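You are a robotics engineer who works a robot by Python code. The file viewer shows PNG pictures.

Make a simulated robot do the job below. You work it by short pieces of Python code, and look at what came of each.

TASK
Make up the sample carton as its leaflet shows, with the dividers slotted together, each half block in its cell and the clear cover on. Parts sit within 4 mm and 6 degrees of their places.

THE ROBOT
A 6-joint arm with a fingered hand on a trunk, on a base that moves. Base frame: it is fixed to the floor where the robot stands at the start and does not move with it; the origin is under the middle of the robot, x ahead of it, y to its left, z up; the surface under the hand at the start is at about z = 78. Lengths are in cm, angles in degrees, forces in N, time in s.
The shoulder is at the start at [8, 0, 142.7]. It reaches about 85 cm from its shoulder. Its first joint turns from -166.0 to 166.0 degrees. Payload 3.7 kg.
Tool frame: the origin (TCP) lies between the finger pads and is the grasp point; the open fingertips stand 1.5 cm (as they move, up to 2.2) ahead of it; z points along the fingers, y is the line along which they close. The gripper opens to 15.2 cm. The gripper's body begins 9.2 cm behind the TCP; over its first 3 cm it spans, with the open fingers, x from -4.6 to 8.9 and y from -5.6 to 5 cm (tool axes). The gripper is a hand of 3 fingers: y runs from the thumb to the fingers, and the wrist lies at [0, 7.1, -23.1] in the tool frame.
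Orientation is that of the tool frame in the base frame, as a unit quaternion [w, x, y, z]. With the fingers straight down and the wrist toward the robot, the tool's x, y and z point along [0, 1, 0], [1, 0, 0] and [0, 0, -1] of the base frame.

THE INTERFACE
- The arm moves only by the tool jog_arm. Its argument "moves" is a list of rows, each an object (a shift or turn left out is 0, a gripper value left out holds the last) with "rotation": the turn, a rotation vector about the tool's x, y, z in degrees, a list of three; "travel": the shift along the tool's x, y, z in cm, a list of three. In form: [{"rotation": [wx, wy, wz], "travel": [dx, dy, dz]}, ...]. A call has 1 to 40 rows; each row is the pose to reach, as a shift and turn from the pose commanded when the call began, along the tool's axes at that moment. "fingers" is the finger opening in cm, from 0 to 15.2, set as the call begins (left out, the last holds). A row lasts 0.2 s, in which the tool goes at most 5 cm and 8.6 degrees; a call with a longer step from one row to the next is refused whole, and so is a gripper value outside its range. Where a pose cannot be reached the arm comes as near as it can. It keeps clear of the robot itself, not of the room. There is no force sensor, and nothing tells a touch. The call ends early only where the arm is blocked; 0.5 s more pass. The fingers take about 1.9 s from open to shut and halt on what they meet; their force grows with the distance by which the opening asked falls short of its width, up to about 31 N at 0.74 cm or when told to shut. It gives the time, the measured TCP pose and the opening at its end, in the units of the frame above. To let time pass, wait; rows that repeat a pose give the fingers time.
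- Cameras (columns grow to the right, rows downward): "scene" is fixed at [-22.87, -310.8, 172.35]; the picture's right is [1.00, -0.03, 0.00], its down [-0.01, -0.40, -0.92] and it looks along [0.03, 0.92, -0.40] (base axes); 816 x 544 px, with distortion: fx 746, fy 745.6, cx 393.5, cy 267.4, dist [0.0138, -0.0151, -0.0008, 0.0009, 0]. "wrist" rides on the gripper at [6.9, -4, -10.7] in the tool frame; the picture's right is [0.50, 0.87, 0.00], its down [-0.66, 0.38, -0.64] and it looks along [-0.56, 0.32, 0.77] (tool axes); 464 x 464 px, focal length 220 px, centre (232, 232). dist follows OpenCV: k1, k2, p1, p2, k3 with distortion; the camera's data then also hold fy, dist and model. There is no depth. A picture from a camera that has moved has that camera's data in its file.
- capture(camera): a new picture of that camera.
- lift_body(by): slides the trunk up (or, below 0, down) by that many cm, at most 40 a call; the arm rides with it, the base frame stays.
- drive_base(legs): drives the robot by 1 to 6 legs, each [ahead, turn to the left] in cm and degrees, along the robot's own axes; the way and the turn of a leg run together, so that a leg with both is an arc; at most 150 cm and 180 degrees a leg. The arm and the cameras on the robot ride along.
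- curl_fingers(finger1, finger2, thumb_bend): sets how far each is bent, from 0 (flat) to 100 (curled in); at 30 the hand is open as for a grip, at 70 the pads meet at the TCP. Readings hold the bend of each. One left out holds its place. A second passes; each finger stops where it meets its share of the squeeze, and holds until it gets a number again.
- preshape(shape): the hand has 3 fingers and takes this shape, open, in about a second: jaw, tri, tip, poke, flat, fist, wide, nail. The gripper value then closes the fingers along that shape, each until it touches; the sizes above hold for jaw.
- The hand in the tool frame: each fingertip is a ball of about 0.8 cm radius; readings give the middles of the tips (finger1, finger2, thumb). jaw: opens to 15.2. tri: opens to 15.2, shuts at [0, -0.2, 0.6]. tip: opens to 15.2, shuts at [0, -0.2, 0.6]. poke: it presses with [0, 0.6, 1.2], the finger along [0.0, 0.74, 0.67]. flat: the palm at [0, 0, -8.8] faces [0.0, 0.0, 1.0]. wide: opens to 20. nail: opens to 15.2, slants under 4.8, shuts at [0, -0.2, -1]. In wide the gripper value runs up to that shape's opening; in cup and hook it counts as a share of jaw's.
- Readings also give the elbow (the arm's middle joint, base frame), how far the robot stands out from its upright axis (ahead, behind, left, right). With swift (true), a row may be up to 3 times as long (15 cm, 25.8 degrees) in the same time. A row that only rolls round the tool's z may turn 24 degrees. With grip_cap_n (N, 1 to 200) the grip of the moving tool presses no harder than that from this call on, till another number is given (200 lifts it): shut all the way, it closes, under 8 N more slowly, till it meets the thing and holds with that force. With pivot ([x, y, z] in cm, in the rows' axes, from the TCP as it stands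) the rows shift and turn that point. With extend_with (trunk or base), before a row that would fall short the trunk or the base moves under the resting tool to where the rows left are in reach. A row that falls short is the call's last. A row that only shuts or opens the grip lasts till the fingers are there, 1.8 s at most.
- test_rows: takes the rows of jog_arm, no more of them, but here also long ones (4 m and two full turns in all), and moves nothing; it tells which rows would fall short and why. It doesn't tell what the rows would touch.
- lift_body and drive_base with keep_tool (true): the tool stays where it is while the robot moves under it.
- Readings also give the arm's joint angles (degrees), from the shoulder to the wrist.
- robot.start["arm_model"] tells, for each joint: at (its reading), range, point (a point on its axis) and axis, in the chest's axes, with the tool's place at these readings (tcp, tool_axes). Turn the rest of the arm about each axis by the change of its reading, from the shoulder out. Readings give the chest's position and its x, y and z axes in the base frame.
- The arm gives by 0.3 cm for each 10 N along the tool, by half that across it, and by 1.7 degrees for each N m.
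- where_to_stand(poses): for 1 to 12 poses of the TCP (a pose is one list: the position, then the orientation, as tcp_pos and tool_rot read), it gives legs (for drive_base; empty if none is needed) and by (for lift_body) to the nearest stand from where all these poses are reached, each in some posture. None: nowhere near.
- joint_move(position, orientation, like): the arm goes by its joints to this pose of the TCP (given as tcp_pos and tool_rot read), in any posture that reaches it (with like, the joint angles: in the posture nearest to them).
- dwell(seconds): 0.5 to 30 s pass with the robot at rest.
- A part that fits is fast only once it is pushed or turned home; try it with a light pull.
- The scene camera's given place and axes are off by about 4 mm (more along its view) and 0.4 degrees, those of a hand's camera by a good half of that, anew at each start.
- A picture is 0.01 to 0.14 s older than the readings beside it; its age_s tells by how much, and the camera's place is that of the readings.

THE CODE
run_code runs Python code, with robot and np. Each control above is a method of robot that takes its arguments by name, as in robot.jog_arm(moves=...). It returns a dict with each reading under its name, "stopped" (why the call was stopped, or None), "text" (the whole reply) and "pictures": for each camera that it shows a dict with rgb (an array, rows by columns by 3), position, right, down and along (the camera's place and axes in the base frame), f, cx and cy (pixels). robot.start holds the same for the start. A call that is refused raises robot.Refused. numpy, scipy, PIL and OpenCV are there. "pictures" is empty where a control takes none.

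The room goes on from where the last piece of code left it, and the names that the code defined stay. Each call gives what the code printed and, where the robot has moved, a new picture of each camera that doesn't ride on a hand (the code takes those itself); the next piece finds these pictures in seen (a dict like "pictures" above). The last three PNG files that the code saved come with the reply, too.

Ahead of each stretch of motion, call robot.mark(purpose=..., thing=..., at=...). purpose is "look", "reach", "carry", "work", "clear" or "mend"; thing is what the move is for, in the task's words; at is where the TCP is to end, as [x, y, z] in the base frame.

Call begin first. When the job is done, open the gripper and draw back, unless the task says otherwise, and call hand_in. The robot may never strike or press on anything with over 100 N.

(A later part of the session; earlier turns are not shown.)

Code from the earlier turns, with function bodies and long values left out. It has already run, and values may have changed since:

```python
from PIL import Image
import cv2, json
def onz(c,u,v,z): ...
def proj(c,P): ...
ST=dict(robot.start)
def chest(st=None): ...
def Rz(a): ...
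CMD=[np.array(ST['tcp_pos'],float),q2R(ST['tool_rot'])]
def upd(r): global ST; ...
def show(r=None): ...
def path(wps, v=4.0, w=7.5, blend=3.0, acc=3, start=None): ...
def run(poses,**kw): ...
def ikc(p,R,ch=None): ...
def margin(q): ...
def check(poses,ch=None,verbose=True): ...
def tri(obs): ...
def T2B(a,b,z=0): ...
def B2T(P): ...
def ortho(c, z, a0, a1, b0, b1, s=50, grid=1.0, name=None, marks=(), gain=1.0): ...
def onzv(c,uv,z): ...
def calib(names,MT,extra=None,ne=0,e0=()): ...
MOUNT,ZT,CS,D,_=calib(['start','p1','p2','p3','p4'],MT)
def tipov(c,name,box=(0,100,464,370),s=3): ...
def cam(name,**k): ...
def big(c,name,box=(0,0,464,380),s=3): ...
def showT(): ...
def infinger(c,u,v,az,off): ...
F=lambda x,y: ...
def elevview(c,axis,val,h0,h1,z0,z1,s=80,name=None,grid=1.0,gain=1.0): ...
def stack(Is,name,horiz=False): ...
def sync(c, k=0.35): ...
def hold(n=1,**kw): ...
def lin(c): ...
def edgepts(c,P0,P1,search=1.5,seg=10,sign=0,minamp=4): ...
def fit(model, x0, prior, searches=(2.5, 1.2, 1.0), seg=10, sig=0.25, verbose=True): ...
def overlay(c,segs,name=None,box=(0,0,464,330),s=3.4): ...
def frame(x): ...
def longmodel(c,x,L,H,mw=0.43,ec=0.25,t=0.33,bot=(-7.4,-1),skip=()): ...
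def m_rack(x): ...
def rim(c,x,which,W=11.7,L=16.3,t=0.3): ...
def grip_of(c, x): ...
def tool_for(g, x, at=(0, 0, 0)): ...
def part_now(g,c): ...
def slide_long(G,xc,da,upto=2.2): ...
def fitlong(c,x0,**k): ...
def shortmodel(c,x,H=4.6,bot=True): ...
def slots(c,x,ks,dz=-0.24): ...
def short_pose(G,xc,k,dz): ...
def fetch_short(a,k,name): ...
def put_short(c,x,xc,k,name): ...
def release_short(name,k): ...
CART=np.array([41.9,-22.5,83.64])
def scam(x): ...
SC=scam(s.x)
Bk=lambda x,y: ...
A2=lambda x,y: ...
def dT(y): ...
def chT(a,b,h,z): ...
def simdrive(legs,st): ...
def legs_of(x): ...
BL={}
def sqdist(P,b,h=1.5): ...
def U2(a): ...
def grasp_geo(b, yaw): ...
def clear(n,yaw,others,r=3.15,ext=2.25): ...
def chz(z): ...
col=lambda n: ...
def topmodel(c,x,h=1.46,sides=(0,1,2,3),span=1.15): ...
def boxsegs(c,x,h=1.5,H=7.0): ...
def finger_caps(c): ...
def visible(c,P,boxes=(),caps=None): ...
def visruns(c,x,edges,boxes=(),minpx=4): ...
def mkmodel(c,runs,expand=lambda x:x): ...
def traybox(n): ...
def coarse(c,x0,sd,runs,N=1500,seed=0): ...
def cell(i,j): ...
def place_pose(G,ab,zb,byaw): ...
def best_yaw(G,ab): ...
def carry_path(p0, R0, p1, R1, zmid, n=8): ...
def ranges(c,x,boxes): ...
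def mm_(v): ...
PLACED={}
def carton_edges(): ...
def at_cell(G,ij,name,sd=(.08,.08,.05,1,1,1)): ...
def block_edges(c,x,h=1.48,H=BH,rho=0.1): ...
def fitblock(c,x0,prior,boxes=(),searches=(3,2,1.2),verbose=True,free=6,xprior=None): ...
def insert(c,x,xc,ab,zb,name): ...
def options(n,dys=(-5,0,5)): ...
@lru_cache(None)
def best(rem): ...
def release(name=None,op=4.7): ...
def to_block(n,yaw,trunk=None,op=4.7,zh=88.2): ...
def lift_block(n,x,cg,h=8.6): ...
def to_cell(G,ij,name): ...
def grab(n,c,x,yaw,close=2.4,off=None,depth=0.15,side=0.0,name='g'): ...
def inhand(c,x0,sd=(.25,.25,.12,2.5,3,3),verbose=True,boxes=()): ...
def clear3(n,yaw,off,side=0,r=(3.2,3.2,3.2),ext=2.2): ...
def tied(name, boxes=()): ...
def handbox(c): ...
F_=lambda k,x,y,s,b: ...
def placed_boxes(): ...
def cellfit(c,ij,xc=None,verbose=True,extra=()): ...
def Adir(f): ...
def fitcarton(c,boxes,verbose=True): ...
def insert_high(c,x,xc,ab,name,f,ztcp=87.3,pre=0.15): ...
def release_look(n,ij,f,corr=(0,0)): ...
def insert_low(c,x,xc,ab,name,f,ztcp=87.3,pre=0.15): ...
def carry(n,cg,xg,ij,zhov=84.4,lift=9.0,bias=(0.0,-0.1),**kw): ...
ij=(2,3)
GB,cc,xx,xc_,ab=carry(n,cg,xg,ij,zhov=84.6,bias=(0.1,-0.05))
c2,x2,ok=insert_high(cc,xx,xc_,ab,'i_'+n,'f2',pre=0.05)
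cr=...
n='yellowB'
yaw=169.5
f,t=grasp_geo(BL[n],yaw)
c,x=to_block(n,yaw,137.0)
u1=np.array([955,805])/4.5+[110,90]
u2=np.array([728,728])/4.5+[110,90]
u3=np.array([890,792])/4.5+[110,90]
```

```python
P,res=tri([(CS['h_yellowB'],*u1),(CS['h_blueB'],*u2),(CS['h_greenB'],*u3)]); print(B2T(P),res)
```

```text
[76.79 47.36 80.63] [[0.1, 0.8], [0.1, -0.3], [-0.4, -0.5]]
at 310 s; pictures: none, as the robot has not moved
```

```python
cg,xg=grab(n,c,x,yaw)
Image.open('a.png').save('b.png')
ij=(2,1)
assert np.abs(xg[4:]).max()<4 and abs(xg[2]-85.25)<0.25 and 3.0<ST['opening']<3.6
G=grip_of(cg,xg)
robot.mark(purpose='carry',thing='yellow half block',at=list(T2B(*cell(*ij),87.5)))
by=147.0-chest()[0][2]
r=upd(robot.lift_body(by=float(by))); CMD[0]=CMD[0]+[0,0,by]; show()
cl=cam('l_'+n); xl,_=inhand(cl,part_now(G,cl),(.15,.15,.05,2,2,2))
print(part_now(G,cl))
GB,cc,xx,xc_,ab=carry(n,cl,xl,ij,lift=0,zhov=84.6,bias=(0.05,-0.05))
```

```text
n 5 min margin 36.0 at 4 dmax 59.4 end [ -28.   44.    0.   38.  -30.  -53. -130.]
t 311.7 stop None p [85.23 52.24 85.16] d [ 0.03 -0.07  0.01] yaw 178.4 zax [0.33 0.16] dR [ 0.16 -0.33 -0.16] open 4.71 q [-27.7, 44.9, 0.0, 36.9, -30.4, -52.5, -128.9] elb [57.76, 37.05, 115.45]
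t 313.1 stop None p [85.22 52.24 85.13] d [ 0.02 -0.07 -0.02] yaw 178.4 zax [0.33 0.16] dR [ 0.16 -0.33 -0.16] open 3.44 q [-27.7, 44.8, 0.0, 37.0, -30.4, -52.5, -129.0] elb [58.0, 37.24, 115.26]
T meas [92.07 38.91 85.13] cmd [92.06 38.98 85.15] tips [[90.53, 37.07, 84.54], [91.4, 40.86, 84.79], [94.5, 38.48, 84.47]] bend [62.0, 64.0, 61.0]
[[2.09, 1.2, 0.58], [-1.8, 1.01, 0.34], [-0.01, -2.46, 0.67]]
score -0.719 -0.718 block [92.16 39.01 85.23 17.48  0.27 -1.71]
t 314.8 stop None p [85.21 52.47 95.01] d [ 0.01  0.16 -0.12] yaw 178.4 zax [0.33 0.16] dR [ 0.16 -0.33 -0.16] open 3.4 q [-27.7, 45.0, 0.0, 36.7, -30.5, -52.3, -128.9] elb [57.8, 37.35, 125.26]
score -0.723 -0.723 block [92.18 39.19 95.12 18.62  1.14 -1.53]
[92.16 39.13 95.21 17.5   0.26 -1.66]
n 26 min margin 25.1 at 23 dmax 59.2 end [  87.   -1.    0.  102.  -21.  -66. -145.]
t 321.3 stop None p [ 40.82 -14.67  91.91] d [ 0.16 -0.09  0.37] yaw 70.0 zax [ 1.4  -1.29] dR [-0.09  0.33  0.25] open 3.39 q [87.1, -0.6, 0.0, 102.5, -20.9, -66.5, -145.0] elb [36.96, 18.17, 113.11]
[[2.21, 1.17, 0.61], [-1.8, 1.01, 0.34], [0.0, -2.26, 0.54]]
score -0.744 -0.743 block [ 38.02 -20.65  91.94 -87.83  -1.75   0.99]
carton [ 41.94 -22.38  83.66   0.27]
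pred [ 38.23 -20.8   91.93 -89.76  -0.06  -0.34] bottom off [ 0.02 -0.36  1.28]
at 321 s; pictures: scene, b.png, a.png
```

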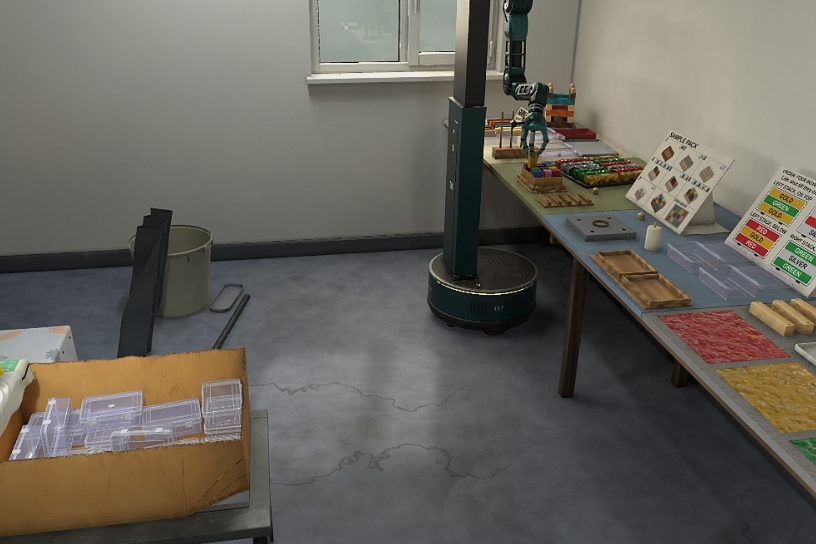

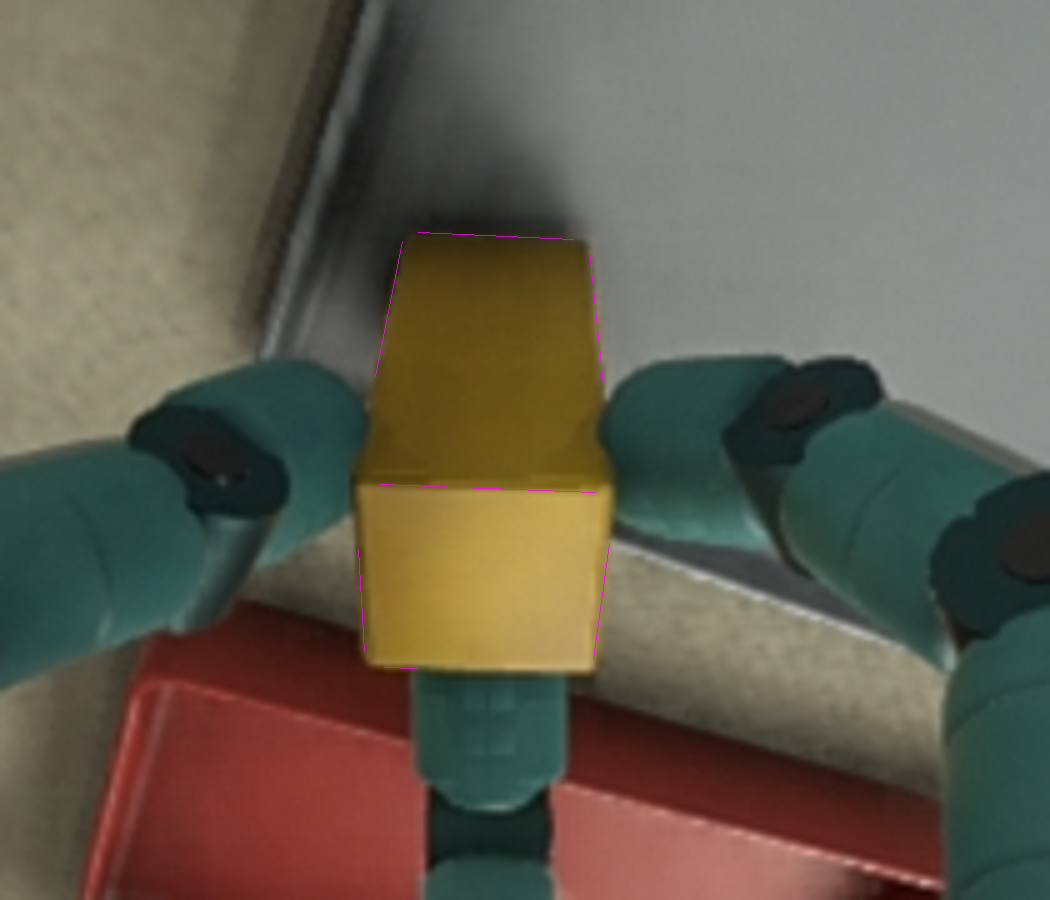

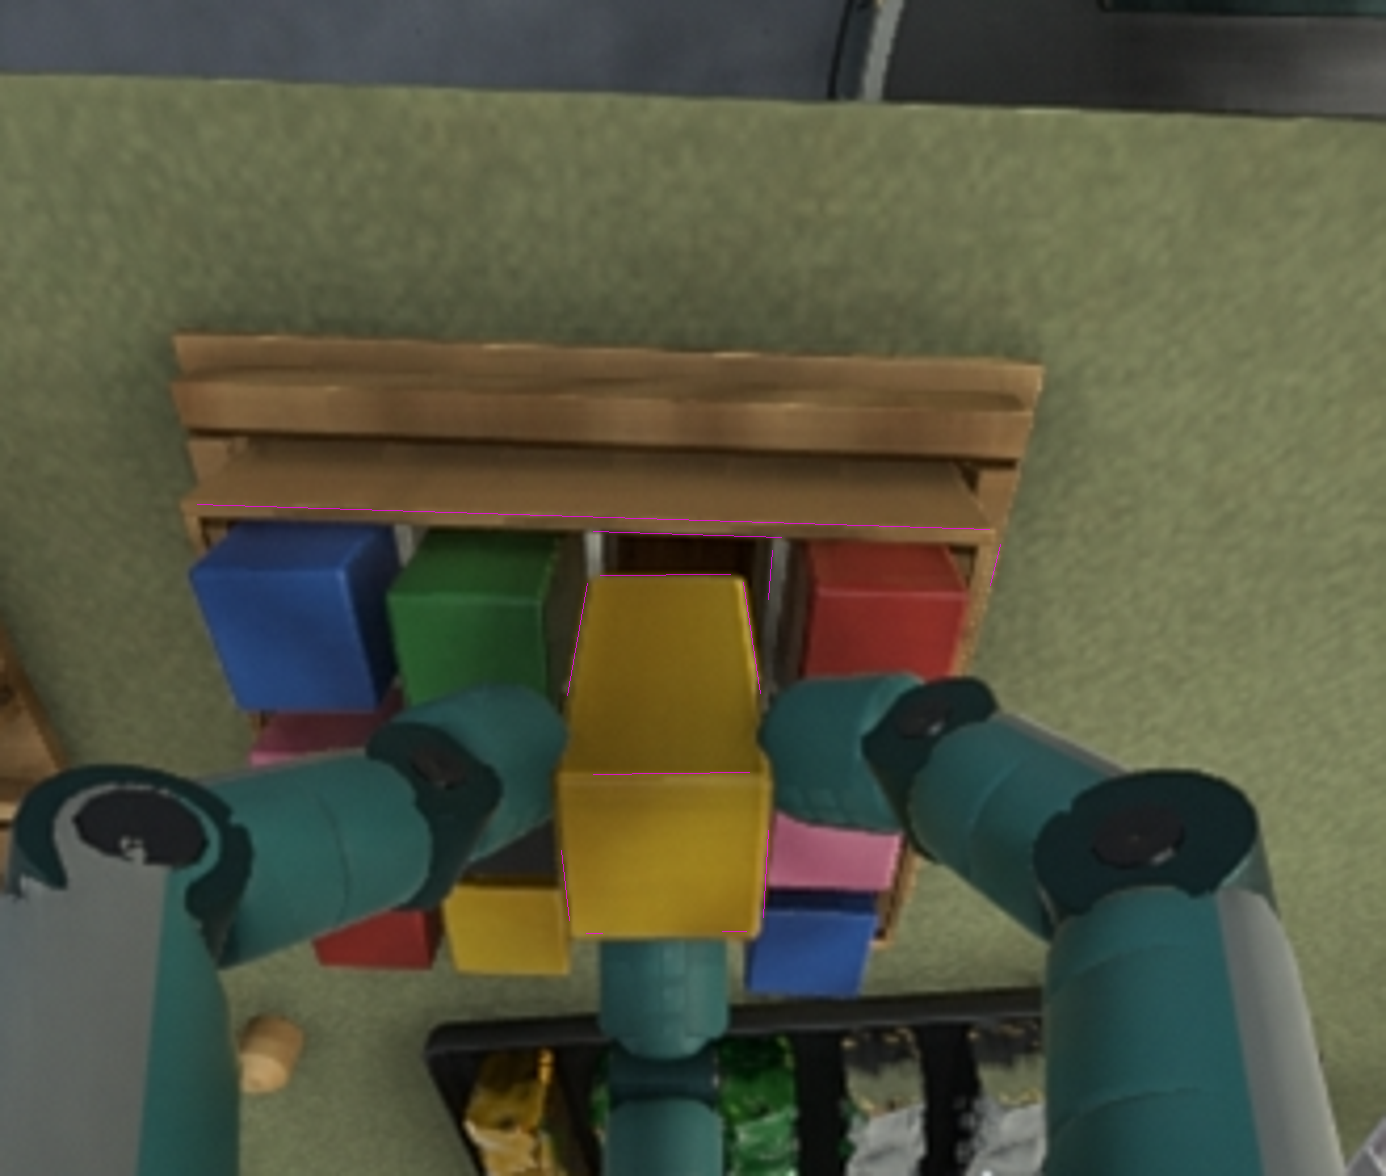

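```python
pts=[B2T(onz(cc,*(np.array(p)/4.2+[70,20]-0.5),83.4)) for p in ((603,545),(772,545))]
print(np.array(pts),ab)
bm=(pts[0][1]+pts[1][1])/2; ab2=np.array([ab[0],(bm+ab[1])/2]); print(ab2)
assert abs(bm-ab[1])<0.25
c2,x2,ok=insert_high(cc,xx,xc_,ab2,'i_'+n,'f2',pre=0.05)
print(ok)
if ok: cr,xr_=release_look(n,ij,'f2')
```

```text
[[ 36.7  -22.29  83.4 ]
 [ 36.58 -18.84  83.4 ]] [ 38.13 -20.5 ]
[ 38.13 -20.53]
t 323.2 stop None p [ 40.99 -14.47  87.62] d [0.09 0.11 0.3 ] yaw 67.9 zax [0.07 0.34] dR [ 0.12  0.05 -0.18] open 3.44 q [85.6, 0.7, 0.0, 91.6, -25.1, -60.7, -138.3] elb [37.32, 17.63, 113.15]
pred [ 38.17 -20.51  87.59 -89.83   0.07  -0.02] now [ 38.14 -20.54  87.59 -89.94   0.02  -0.15] dz 0.30 found 0.7 off [ 0.01 -0.01]
True
t 324.7 stop None p [ 41.2  -14.41  88.96] d [0.08 0.14 0.14] yaw 68.0 zax [0.07 0.34] dR [ 0.12  0.05 -0.05] open 4.73 q [85.2, 0.5, 0.0, 94.9, -24.6, -63.6, -139.4] elb [37.34, 17.68, 113.01]
carton [ 42.   -22.47  83.66   0.26]
(2, 1) off [-0.12 -0.    0.  ] yaw 0.5 score -0.758 nseg 6
at 325 s; pictures: scene, b.png, a.png
```

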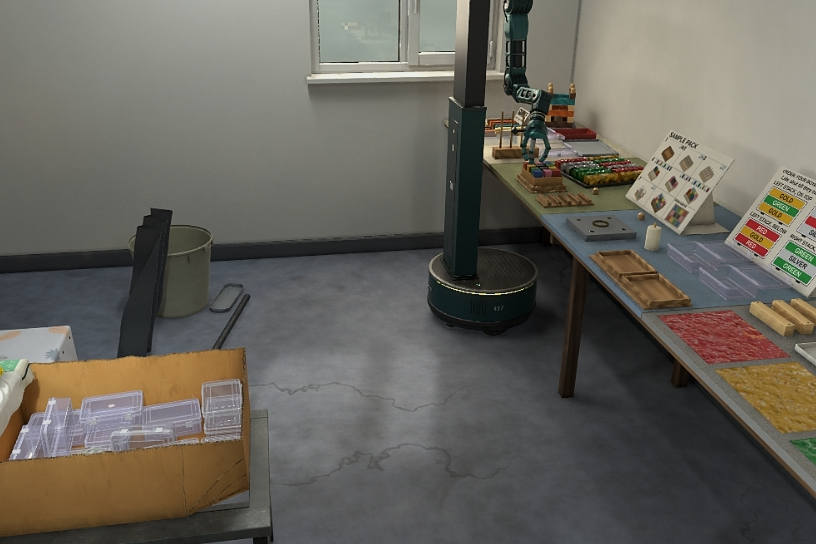

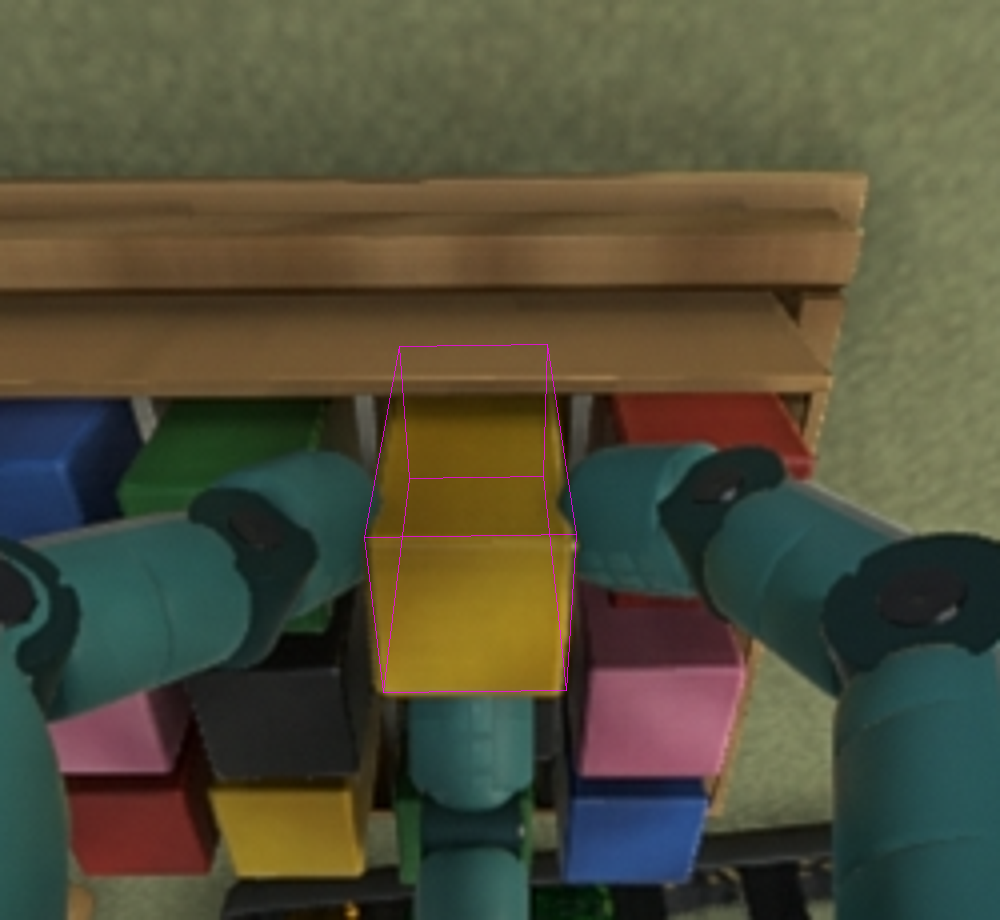

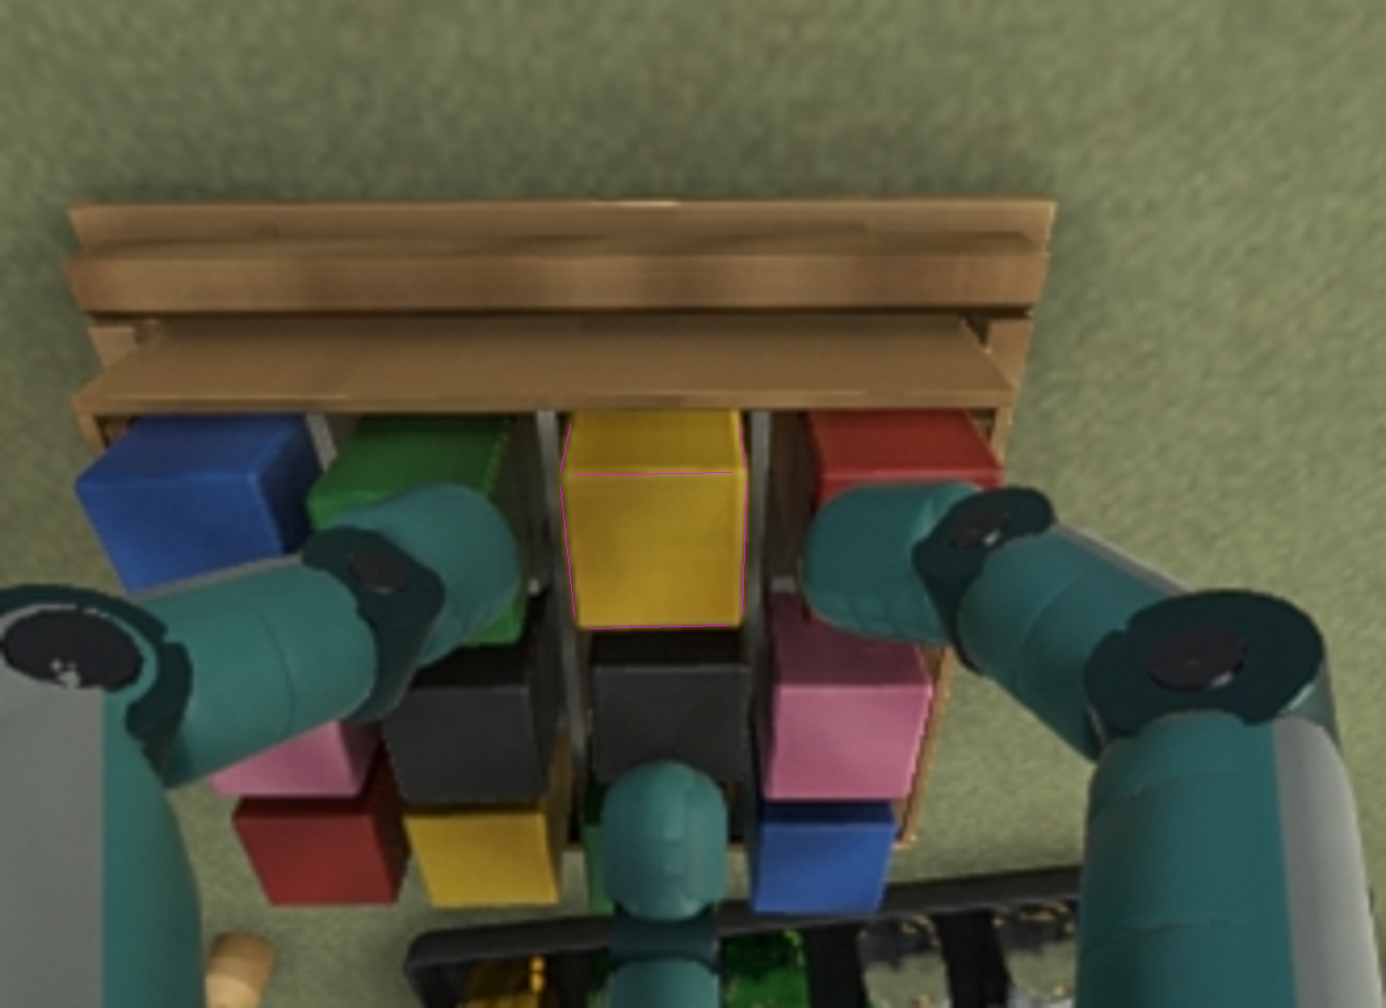

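```python
sync(cr,0.5)
robot.mark(purpose='reach',thing='clear cover',at=list(T2B(45,51,92)))
ps=path([(CMD[0]+[0,0,2.5],CMD[1]),(T2B(45.8,-21.5,96.5),dT(60))],v=4,w=8,blend=1.5,acc=3); check(ps)
run(ps)
cv=cam('all12')
xc,s2=fitcarton(cv,[])
Image.fromarray(cv['rgb']).crop((100,0,364,220)).resize((1320,1100),Image.LANCZOS).save('a.png')
print(list(CS.keys()))
```

```text
n 5 min margin 31.6 at 0 dmax 45.4 end [  72.    6.    0.  105.  -29.  -83. -136.]
t 326.1 stop None p [ 48.38 -14.38  96.71] d [-0.12  0.03  0.21] yaw 68.4 zax [0.02 0.11] dR [ 0.11 -0.02 -0.16] open 4.71 q [72.6, 5.7, 0.0, 105.5, -28.8, -82.9, -135.7] elb [39.17, 15.09, 113.49]
carton [ 41.91 -22.5   83.66  -0.13]
['start', 'p1', 'p2', 'p3', 'p4', 'p5', 'p6', 'p7', 'p8', 'p9', 'p10', 'p11', 'p12', 'p13', 'p14', 'p15', 'p16', 'p17', 'p18', 'p19', 'p20', 'p21', 'p22', 'p23', 'p24', 'p25', 'p26', 'p27', 'p28', 'p29', 'p30', 'p31', 'p32', 'p33', 'p34', 'p35', 'p36', 'p37', 'h_redB', 'g_redB', 'l_redB', 'c_redB', 'i_redB', 'h_blueA', 'g_blueA', 'c_blueA', 'i_blueA', 'h_yellowA', 'g_yellowA', 'l_yellowA', 'c_yellowA', 'i_yellowA', 'r_yellowA', 'h_blackB', 'g_blackB', 'c_blackB', 'i_blackB', 'r_blackB', 'h_pinkA', 'g_pinkA', 'c_pinkA', 'i_pinkA', 'r_pinkA', 'h_blackA', 'g_blackA', 'c_blackA', 'c2_blackA', 'i_blackA', 'r_blackA', 'h_pinkB', 'g_pinkB', 'c_pinkB', 'i_pinkB', 'r_pinkB', 'h_redA', 'g_redA', 'c_redA', 'i_redA', 'r_redA', 'h_greenB', 'g_greenB', 'c_greenB', 'i_greenB', 'r_greenB', 'h_blueB', 'g_blueB', 'c_blueB', 'i_blueB', 'r_blueB', 'h_yellowB', 'g_yellowB', 'l_yellowB', 'c_yellowB', 'i_yellowB', 'r_yellowB', 'all12']
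at 326 s; pictures: scene, a.png
```

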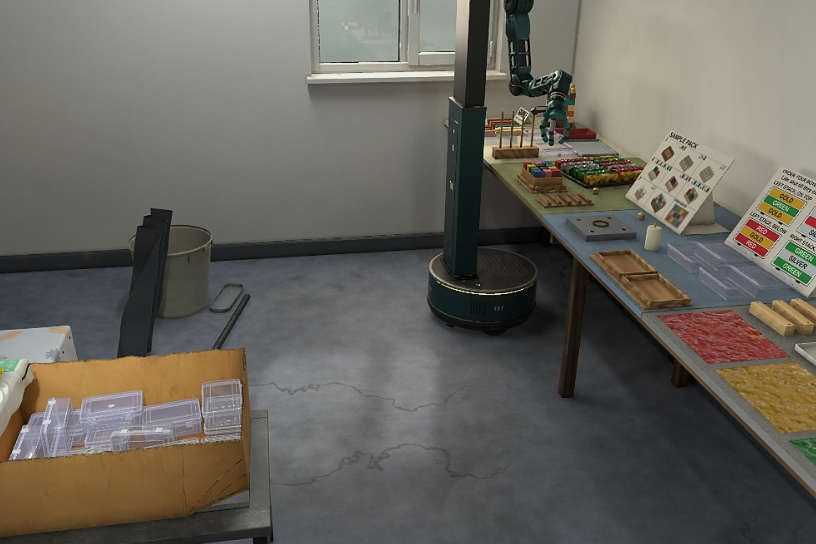

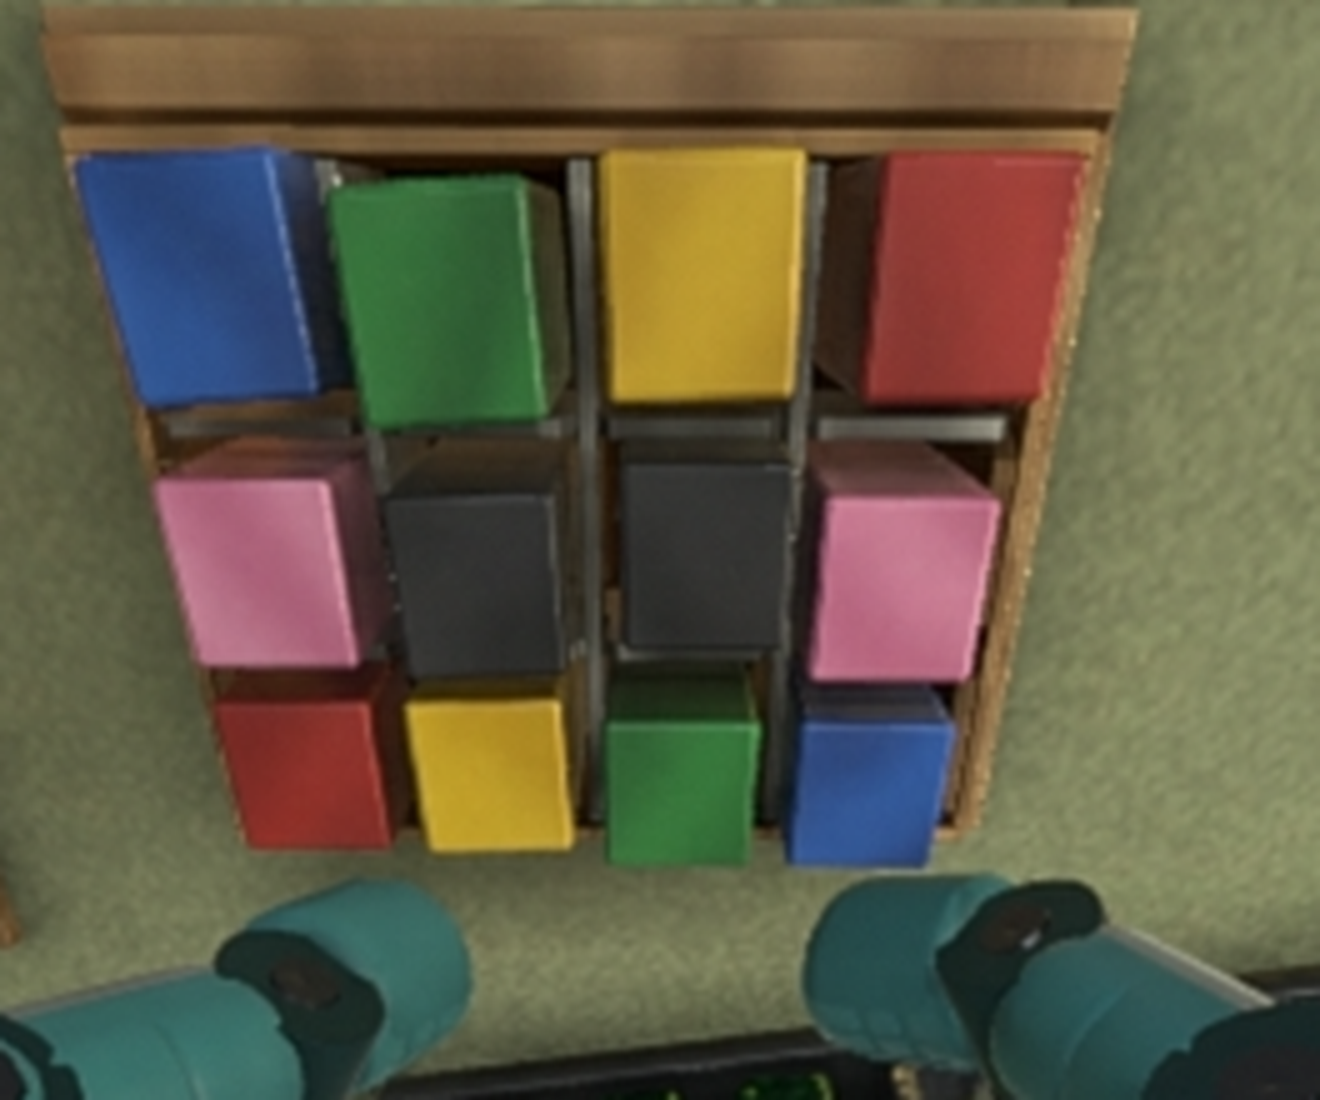

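```python
offs={}
for ij in sorted(PLACED):
    d,segs=cellfit(cv,ij,xc=xc); offs[ij]=d
marks=[]
for ij in PLACED:
    ab=xc[:2]+Rz(xc[3])[:2,:2]@(cell(*ij)-CART[:2])
    marks.append([ab+np.array(k)*1.5 for k in ((1,1),(1,-1),(-1,-1),(-1,1),(1,1))])
ortho(cv,85.8,35,49,-32,-13,s=70,grid=0,name='a.png',marks=marks,gain=1.3)
m2=[[xc[:2]+np.array(k)*[5.85,8.15] for k in ((1,1),(1,-1),(-1,-1),(-1,1),(1,1))]]
for db in (-3.8,0,3.8):
    for e in (-.15,.15): m2.append([xc[:2]+[-5.5,db+e],xc[:2]+[5.5,db+e]])
for da in (-1.9,1.9):
    for e in (-.15,.15): m2.append([xc[:2]+[da+e,-7.8],xc[:2]+[da+e,7.8]])
ortho(cv,83.45,35,49,-32,-13,s=70,grid=0,name='b.png',marks=m2,gain=1.5)
```

```text
(0, 0) off [ 0.25 -0.23  0.01] yaw -2.3 score -0.656 nseg 7
(0, 1) off [ 0.23 -0.17 -0.02] yaw -0.0 score -0.692 nseg 6
(0, 2) off [-0.12 -0.13 -0.  ] yaw 0.9 score -0.698 nseg 7
(0, 3) off [-0.13 -0.04  0.01] yaw 0.7 score -0.581 nseg 7
(1, 0) off [ 0.3 -0.1  0. ] yaw -0.2 score -0.792 nseg 7
(1, 1) off [-0.04  0.25  0.01] yaw -0.1 score -0.569 nseg 6
(1, 2) off [ 0.2   0.01 -0.04] yaw 1.8 score -0.498 nseg 7
(1, 3) off [ 0.07 -0.05  0.  ] yaw 1.2 score -0.713 nseg 7
(2, 0) off [-0.23  0.17  0.01] yaw 0.2 score -0.675 nseg 6
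(2, 1) off [-0.23  0.03 -0.01] yaw 1.7 score -0.82 nseg 4
(2, 2) off [ 0.1  -0.21 -0.06] yaw 2.2 score -0.734 nseg 5
(2, 3) off [-0.19 -0.   -0.  ] yaw 2.1 score -0.697 nseg 6
at 326 s; pictures: a.png, b.png
```

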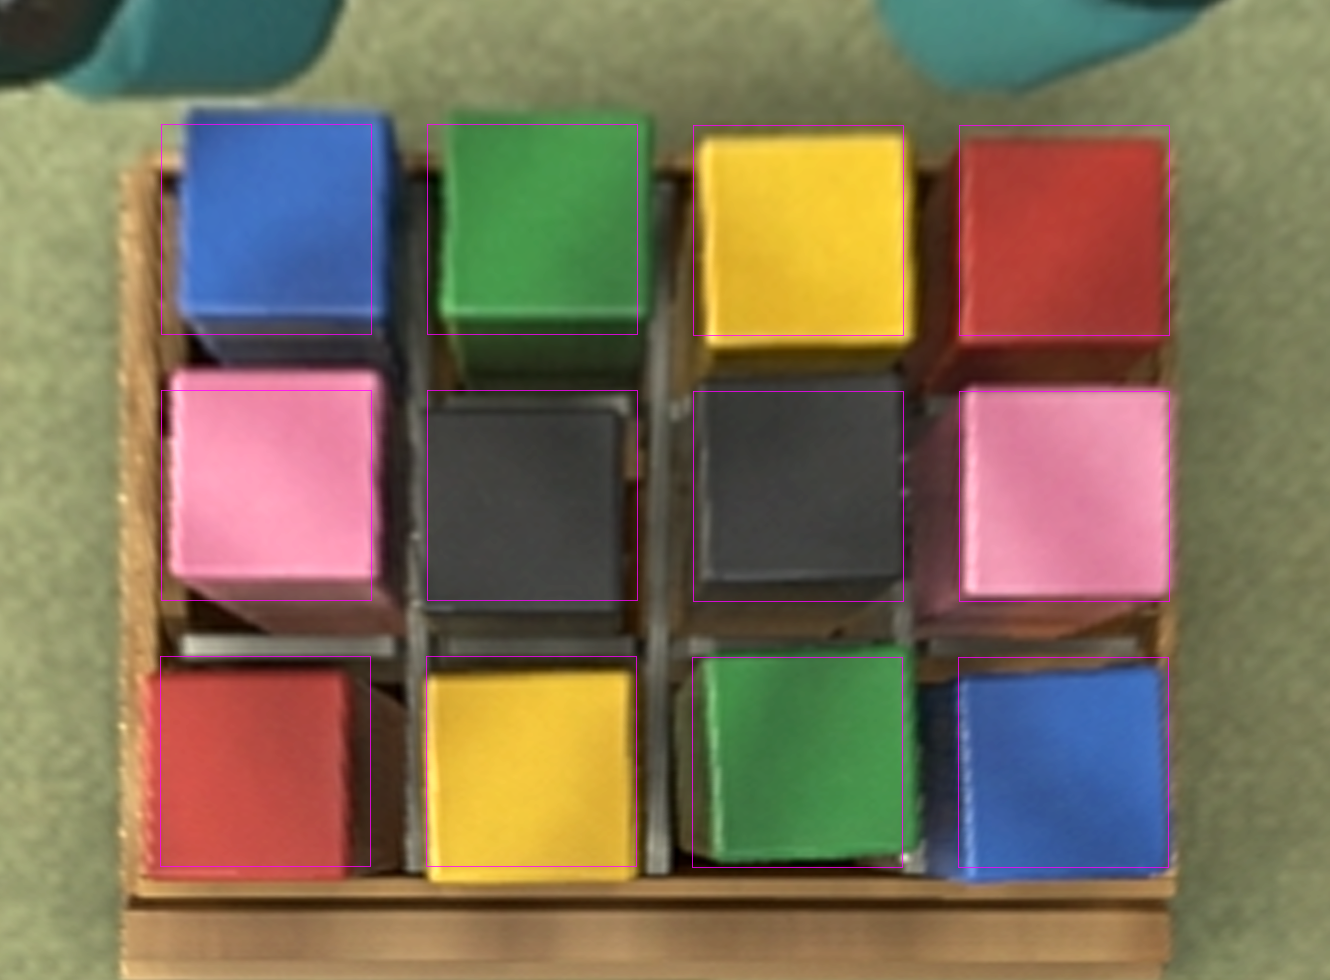

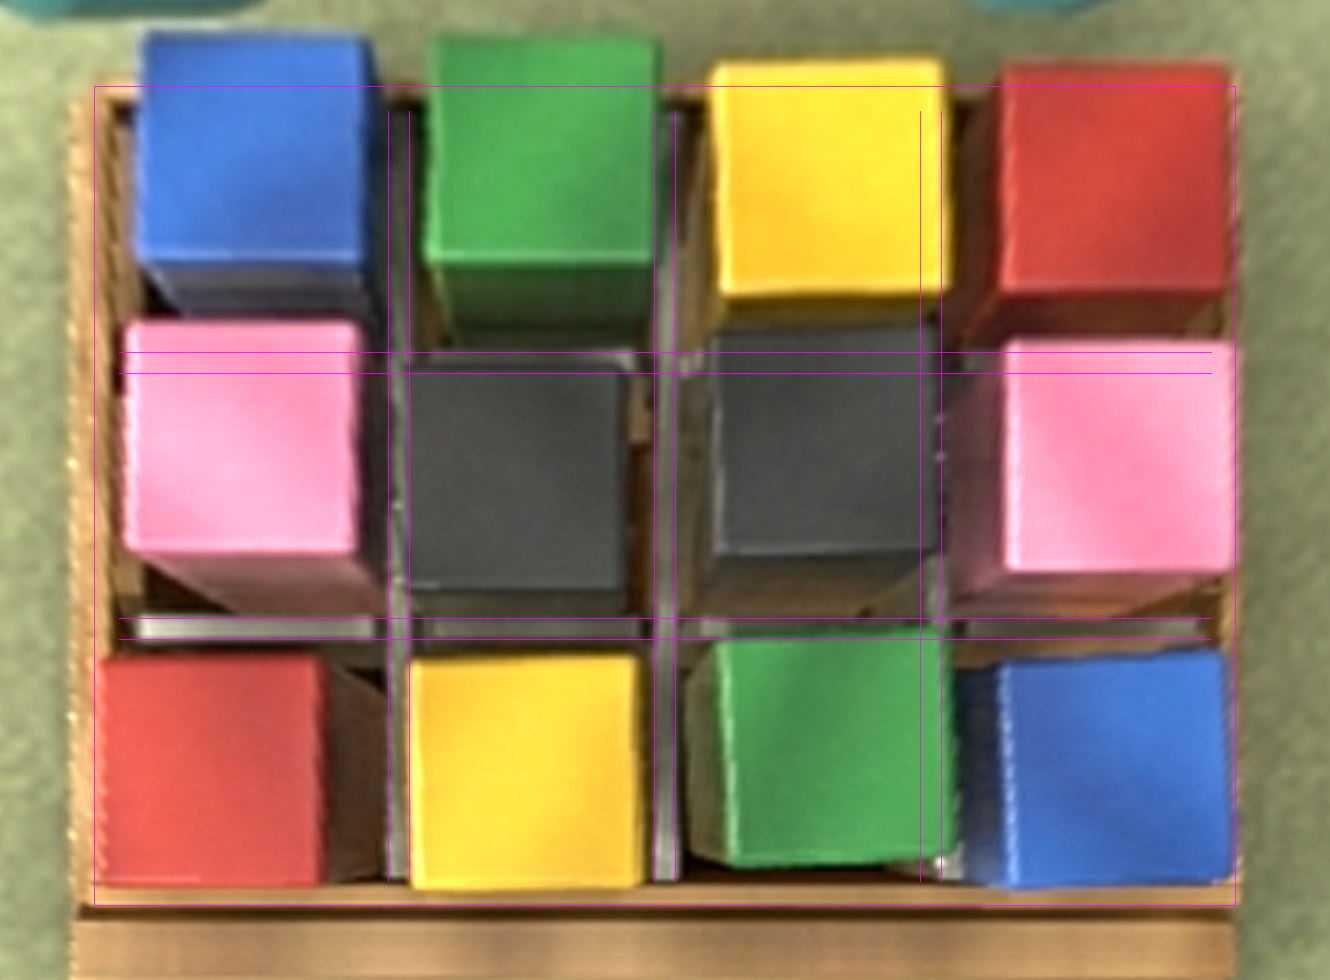

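```python
P=T2B(45,51,83); L=[]
for k,c_ in CS.items():
    d=P-np.array(c_['position']); 
    if d@np.array(c_['along'])>5:
        uv=proj(c_,P[None])[0]
        if -20<uv[0]<484 and -20<uv[1]<484: L.append((k,uv.round(),round(float(np.linalg.norm(d)))))
print(L)
ims=[Image.fromarray(CS[k]['rgb']) for k,_,_ in sorted(L,key=lambda t:t[2])[:6]]
W=Image.new('RGB',(464*3,464*2))
for i,im in enumerate(ims): W.paste(im,(464*(i%3),464*(i//3)))
W.save('a.png')
s=seen['scene']['rgb']; Image.fromarray(s).crop((470,95,600,185)).resize((1300,900),Image.LANCZOS).save('b.png')
print(proj(SC,P[None]))
```

```text
[('p4', array([467., 371.]), 103), ('p5', array([406., 420.]), 104), ('p6', array([415., 439.]), 104), ('p7', array([414., 439.]), 104), ('p8', array([361., 391.]), 83), ('p9', array([361., 382.]), 83), ('p10', array([372., 407.]), 82), ('p11', array([378., 420.]), 82), ('p12', array([391., 426.]), 104), ('p13', array([349., 398.]), 83), ('p14', array([349., 395.]), 83), ('p15', array([360., 425.]), 82), ('p16', array([365., 439.]), 82), ('p19', array([219., 402.]), 80), ('p20', array([216., 389.]), 81), ('p21', array([215., 402.]), 80), ('p22', array([215., 396.]), 80), ('p23', array([220., 395.]), 84), ('p24', array([217., 413.]), 84), ('p25', array([215., 406.]), 84), ('p26', array([221., 396.]), 88), ('p27', array([219., 409.]), 88), ('p28', array([220., 402.]), 88), ('p29', array([445., 330.]), 69), ('p30', array([443., 330.]), 69), ('p31', array([440., 290.]), 57), ('p35', array([470., 280.]), 50), ('h_redB', array([420., 362.]), 61), ('g_redB', array([433., 384.]), 60), ('l_redB', array([404., 336.]), 62), ('h_blueA', array([385., 376.]), 66), ('g_blueA', array([394., 396.]), 65), ('h_blackB', array([432., 352.]), 54), ('g_blackB', array([445., 369.]), 53), ('h_pinkA',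 array([360., 362.]), 54), ('g_pinkA', array([364., 384.]), 53), ('h_redA', array([443., 352.]), 56), ('g_redA', array([448., 373.]), 56), ('l_yellowB', array([451., 302.]), 58)]
[[496.98 131.4 ]]
at 326 s; pictures: a.png, b.png
```

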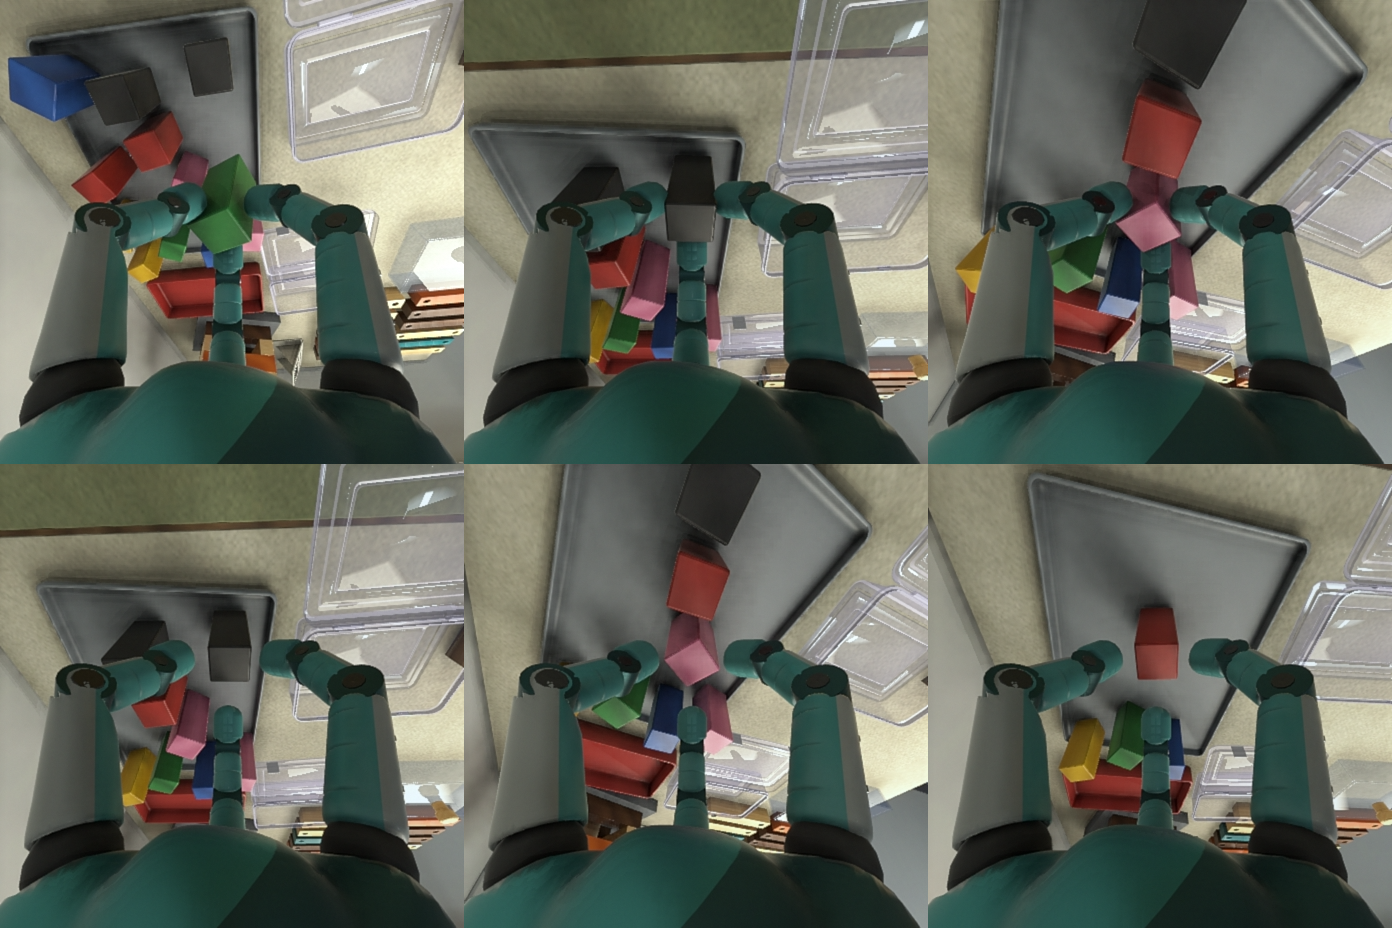

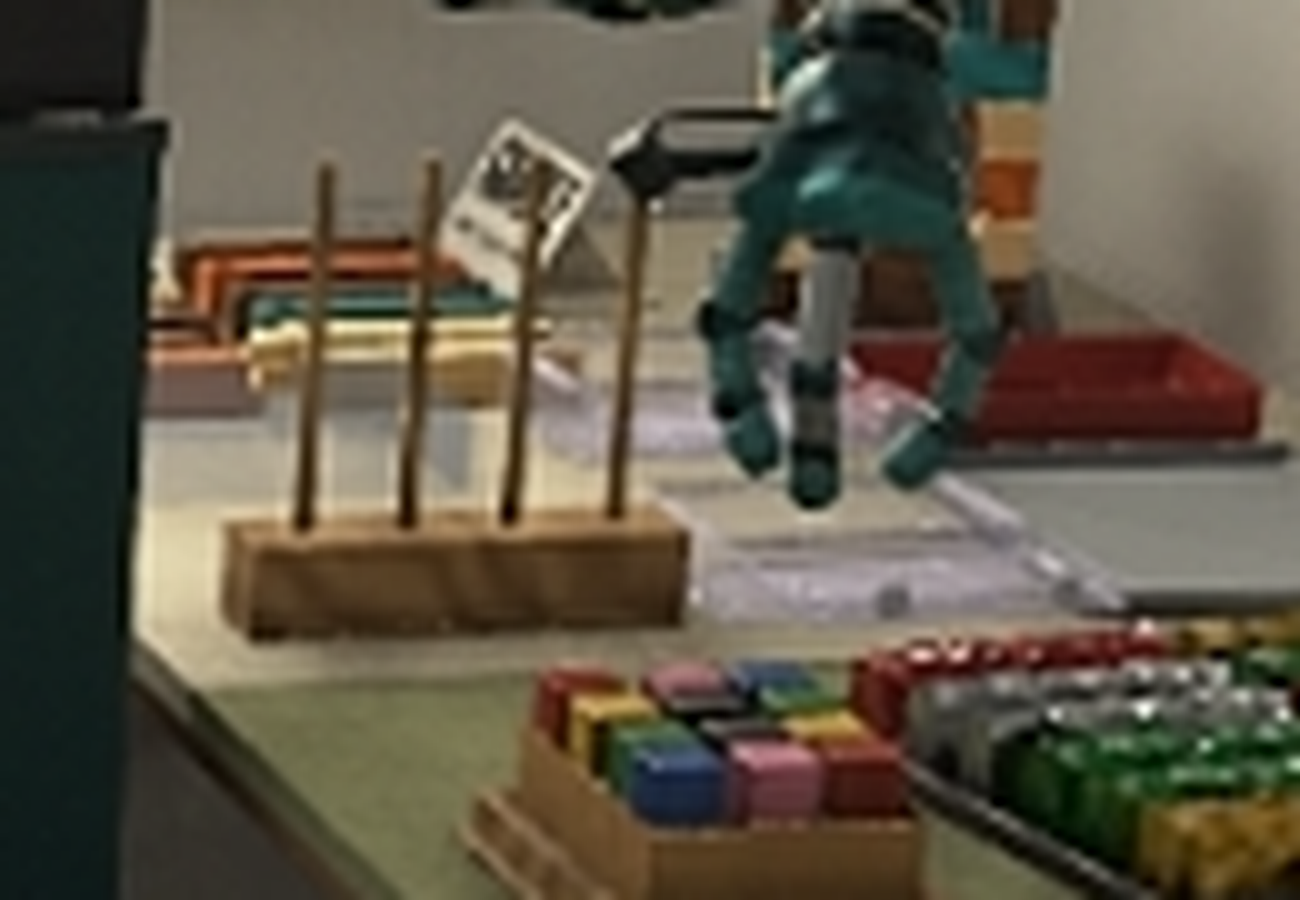

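```python
def vview(c,P,fov_cm=30,N=460):
    # a virtual upright camera at the same place, aimed at P
    o=np.array(c['position']); d=P-o; D=np.linalg.norm(d); d/=D; r=np.cross(d,[0,0,1]); r/=np.linalg.norm(r); dn=np.cross(d,r)
    f=N*D/fov_cm; u,v=np.meshgrid(np.arange(N)+.5-N/2,np.arange(N)+.5-N/2)
    Q=o+30*(d+u.reshape(-1,1)/f*r+v.reshape(-1,1)/f*dn); uv=proj(c,Q).astype(np.float32)-0.5
    img=cv2.remap(c['rgb'],uv[:,0].reshape(N,N),uv[:,1].reshape(N,N),cv2.INTER_CUBIC)
    return img,(lambda uu,vv:proj(c,(o+30*(d+(uu-N/2)/f*r+(vv-N/2)/f*dn))[None])[0])
ks=['h_redB','l_redB','p31','h_blackB','h_redA','l_yellowB']
W=Image.new('RGB',(460*3,460*2)); VV={}
for i,k in enumerate(ks):
    im,fn=vview(CS[k],P); VV[k]=fn; W.paste(Image.fromarray(im),(460*(i%3),460*(i//3)))
W.save('a.png')
```

```text
at 326 s; pictures: a.png
```

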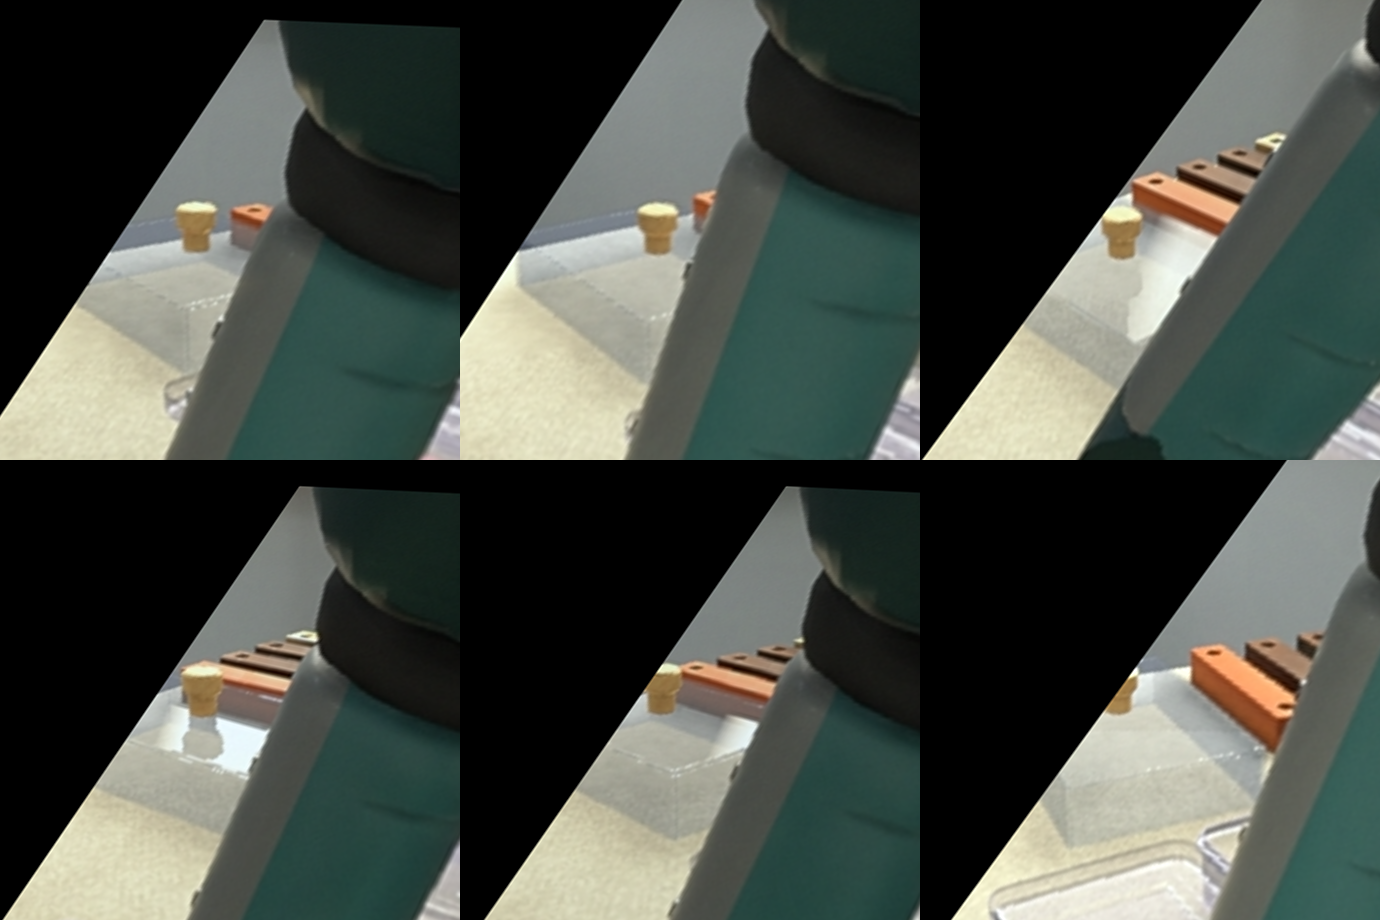

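```python
def T3(d):
    P,res=tri([(CS[k],*VV[k](*uv)) for k,uv in d.items()]); print(B2T(P),res); return B2T(P)
kt=T3({'h_redB':(196,206),'l_redB':(197,208),'p31':(202,214),'h_blackB':(202,211)})
kb=T3({'h_redB':(197,248),'l_redB':(197,250),'p31':(202,254),'h_blackB':(203,253),'h_redA':(202,250),'l_yellowB':(198,249)})
ct=T3({'h_redB':(187,307),'h_redA':(212,312),'l_yellowB':(145,330)})
cb=T3({'h_redB':(190,372),'h_redA':(214,381),'l_yellowB':(150,388)})
for k,uv,z in [('l_redB',(60,252),ct[2]),('l_redB',(60,284),77.85),('l_yellowB',(338,289),ct[2]),('l_yellowB',(338,345),77.85),('l_yellowB',(150,388),77.85),('h_redA',(214,381),77.85),('l_yellowB',(272,196),81),('l_yellowB',(272,222),77.85),('l_yellowB',(355,290),77.85)]:
    print(k,uv,B2T(onz(CS[k],*VV[k](*uv),z)))
```

```text
[44.79 48.62 84.83] [[-0.7, -0.3], [-0.2, -0.3], [1.3, -0.2], [-0.3, 0.7]]
[44.69 48.76 81.96] [[-1.0, -0.5], [-0.6, 0.1], [0.8, 0.2], [-0.4, 0.3], [0.4, -0.5], [1.0, 0.1]]
[53.29 42.62 81.83] [[-0.3, -0.4], [-1.0, -0.5], [1.3, 0.7]]
[53.14 42.83 77.89] [[-0.4, -0.7], [-0.2, 0.4], [0.6, 0.3]]
l_redB (60, 252) [39.71 41.31 81.83]
l_redB (60, 284) [35.81 42.8  77.85]
l_yellowB (338, 289) [53.15 54.63 81.83]
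l_yellowB (338, 345) [52.97 54.94 77.85]
l_yellowB (150, 388) [53.25 42.83 77.85]
h_redA (214, 381) [53.13 42.78 77.85]
l_yellowB (272, 196) [35.52 58.33 81.  ]
l_yellowB (272, 222) [33.42 59.34 77.85]
l_yellowB (355, 290) [46.78 59.58 77.85]
at 326 s; pictures: none, as the robot has not moved
```

```python
KN=np.array([44.65,48.7])
for y in (160,165,170,175):
    print(y,'cover',[ (z,round(float(margin(ikc(T2B(*KN,z),dT(y))[0])),1)) for z in (84.5,88,91,93,95)],'carton',[(z,round(float(margin(ikc(T2B(*CART[:2],z),dT(y-90))[0])),1)) for z in (88,92,96)])
print(ikc(T2B(*KN,84.5),dT(168)), chest()[0])
```

```text
160 cover [(84.5, 16.7), (88, 10.2), (91, 5.0), (93, 1.7), (95, -1.5)] carton [(88, 26.8), (92, 23.3), (96, 20.3)]
165 cover [(84.5, 19.2), (88, 12.8), (91, 7.7), (93, 4.4), (95, 1.3)] carton [(88, 20.1), (92, 17.2), (96, 14.7)]
170 cover [(84.5, 21.8), (88, 15.5), (91, 10.5), (93, 7.2), (95, 4.1)] carton [(88, 13.0), (92, 10.8), (96, 8.9)]
175 cover [(84.5, 24.5), (88, 18.4), (91, 13.3), (93, 10.1), (95, 6.9)] carton [(88, 5.7), (92, 4.2), (96, 3.0)]
(array([-91.91,   9.3 ,   0.  ,  74.36, -38.62, -94.28, -74.84]), np.float64(52.495605035488026)) [ 28.5   20.03 147.05]
at 326 s; pictures: none, as the robot has not moved
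```

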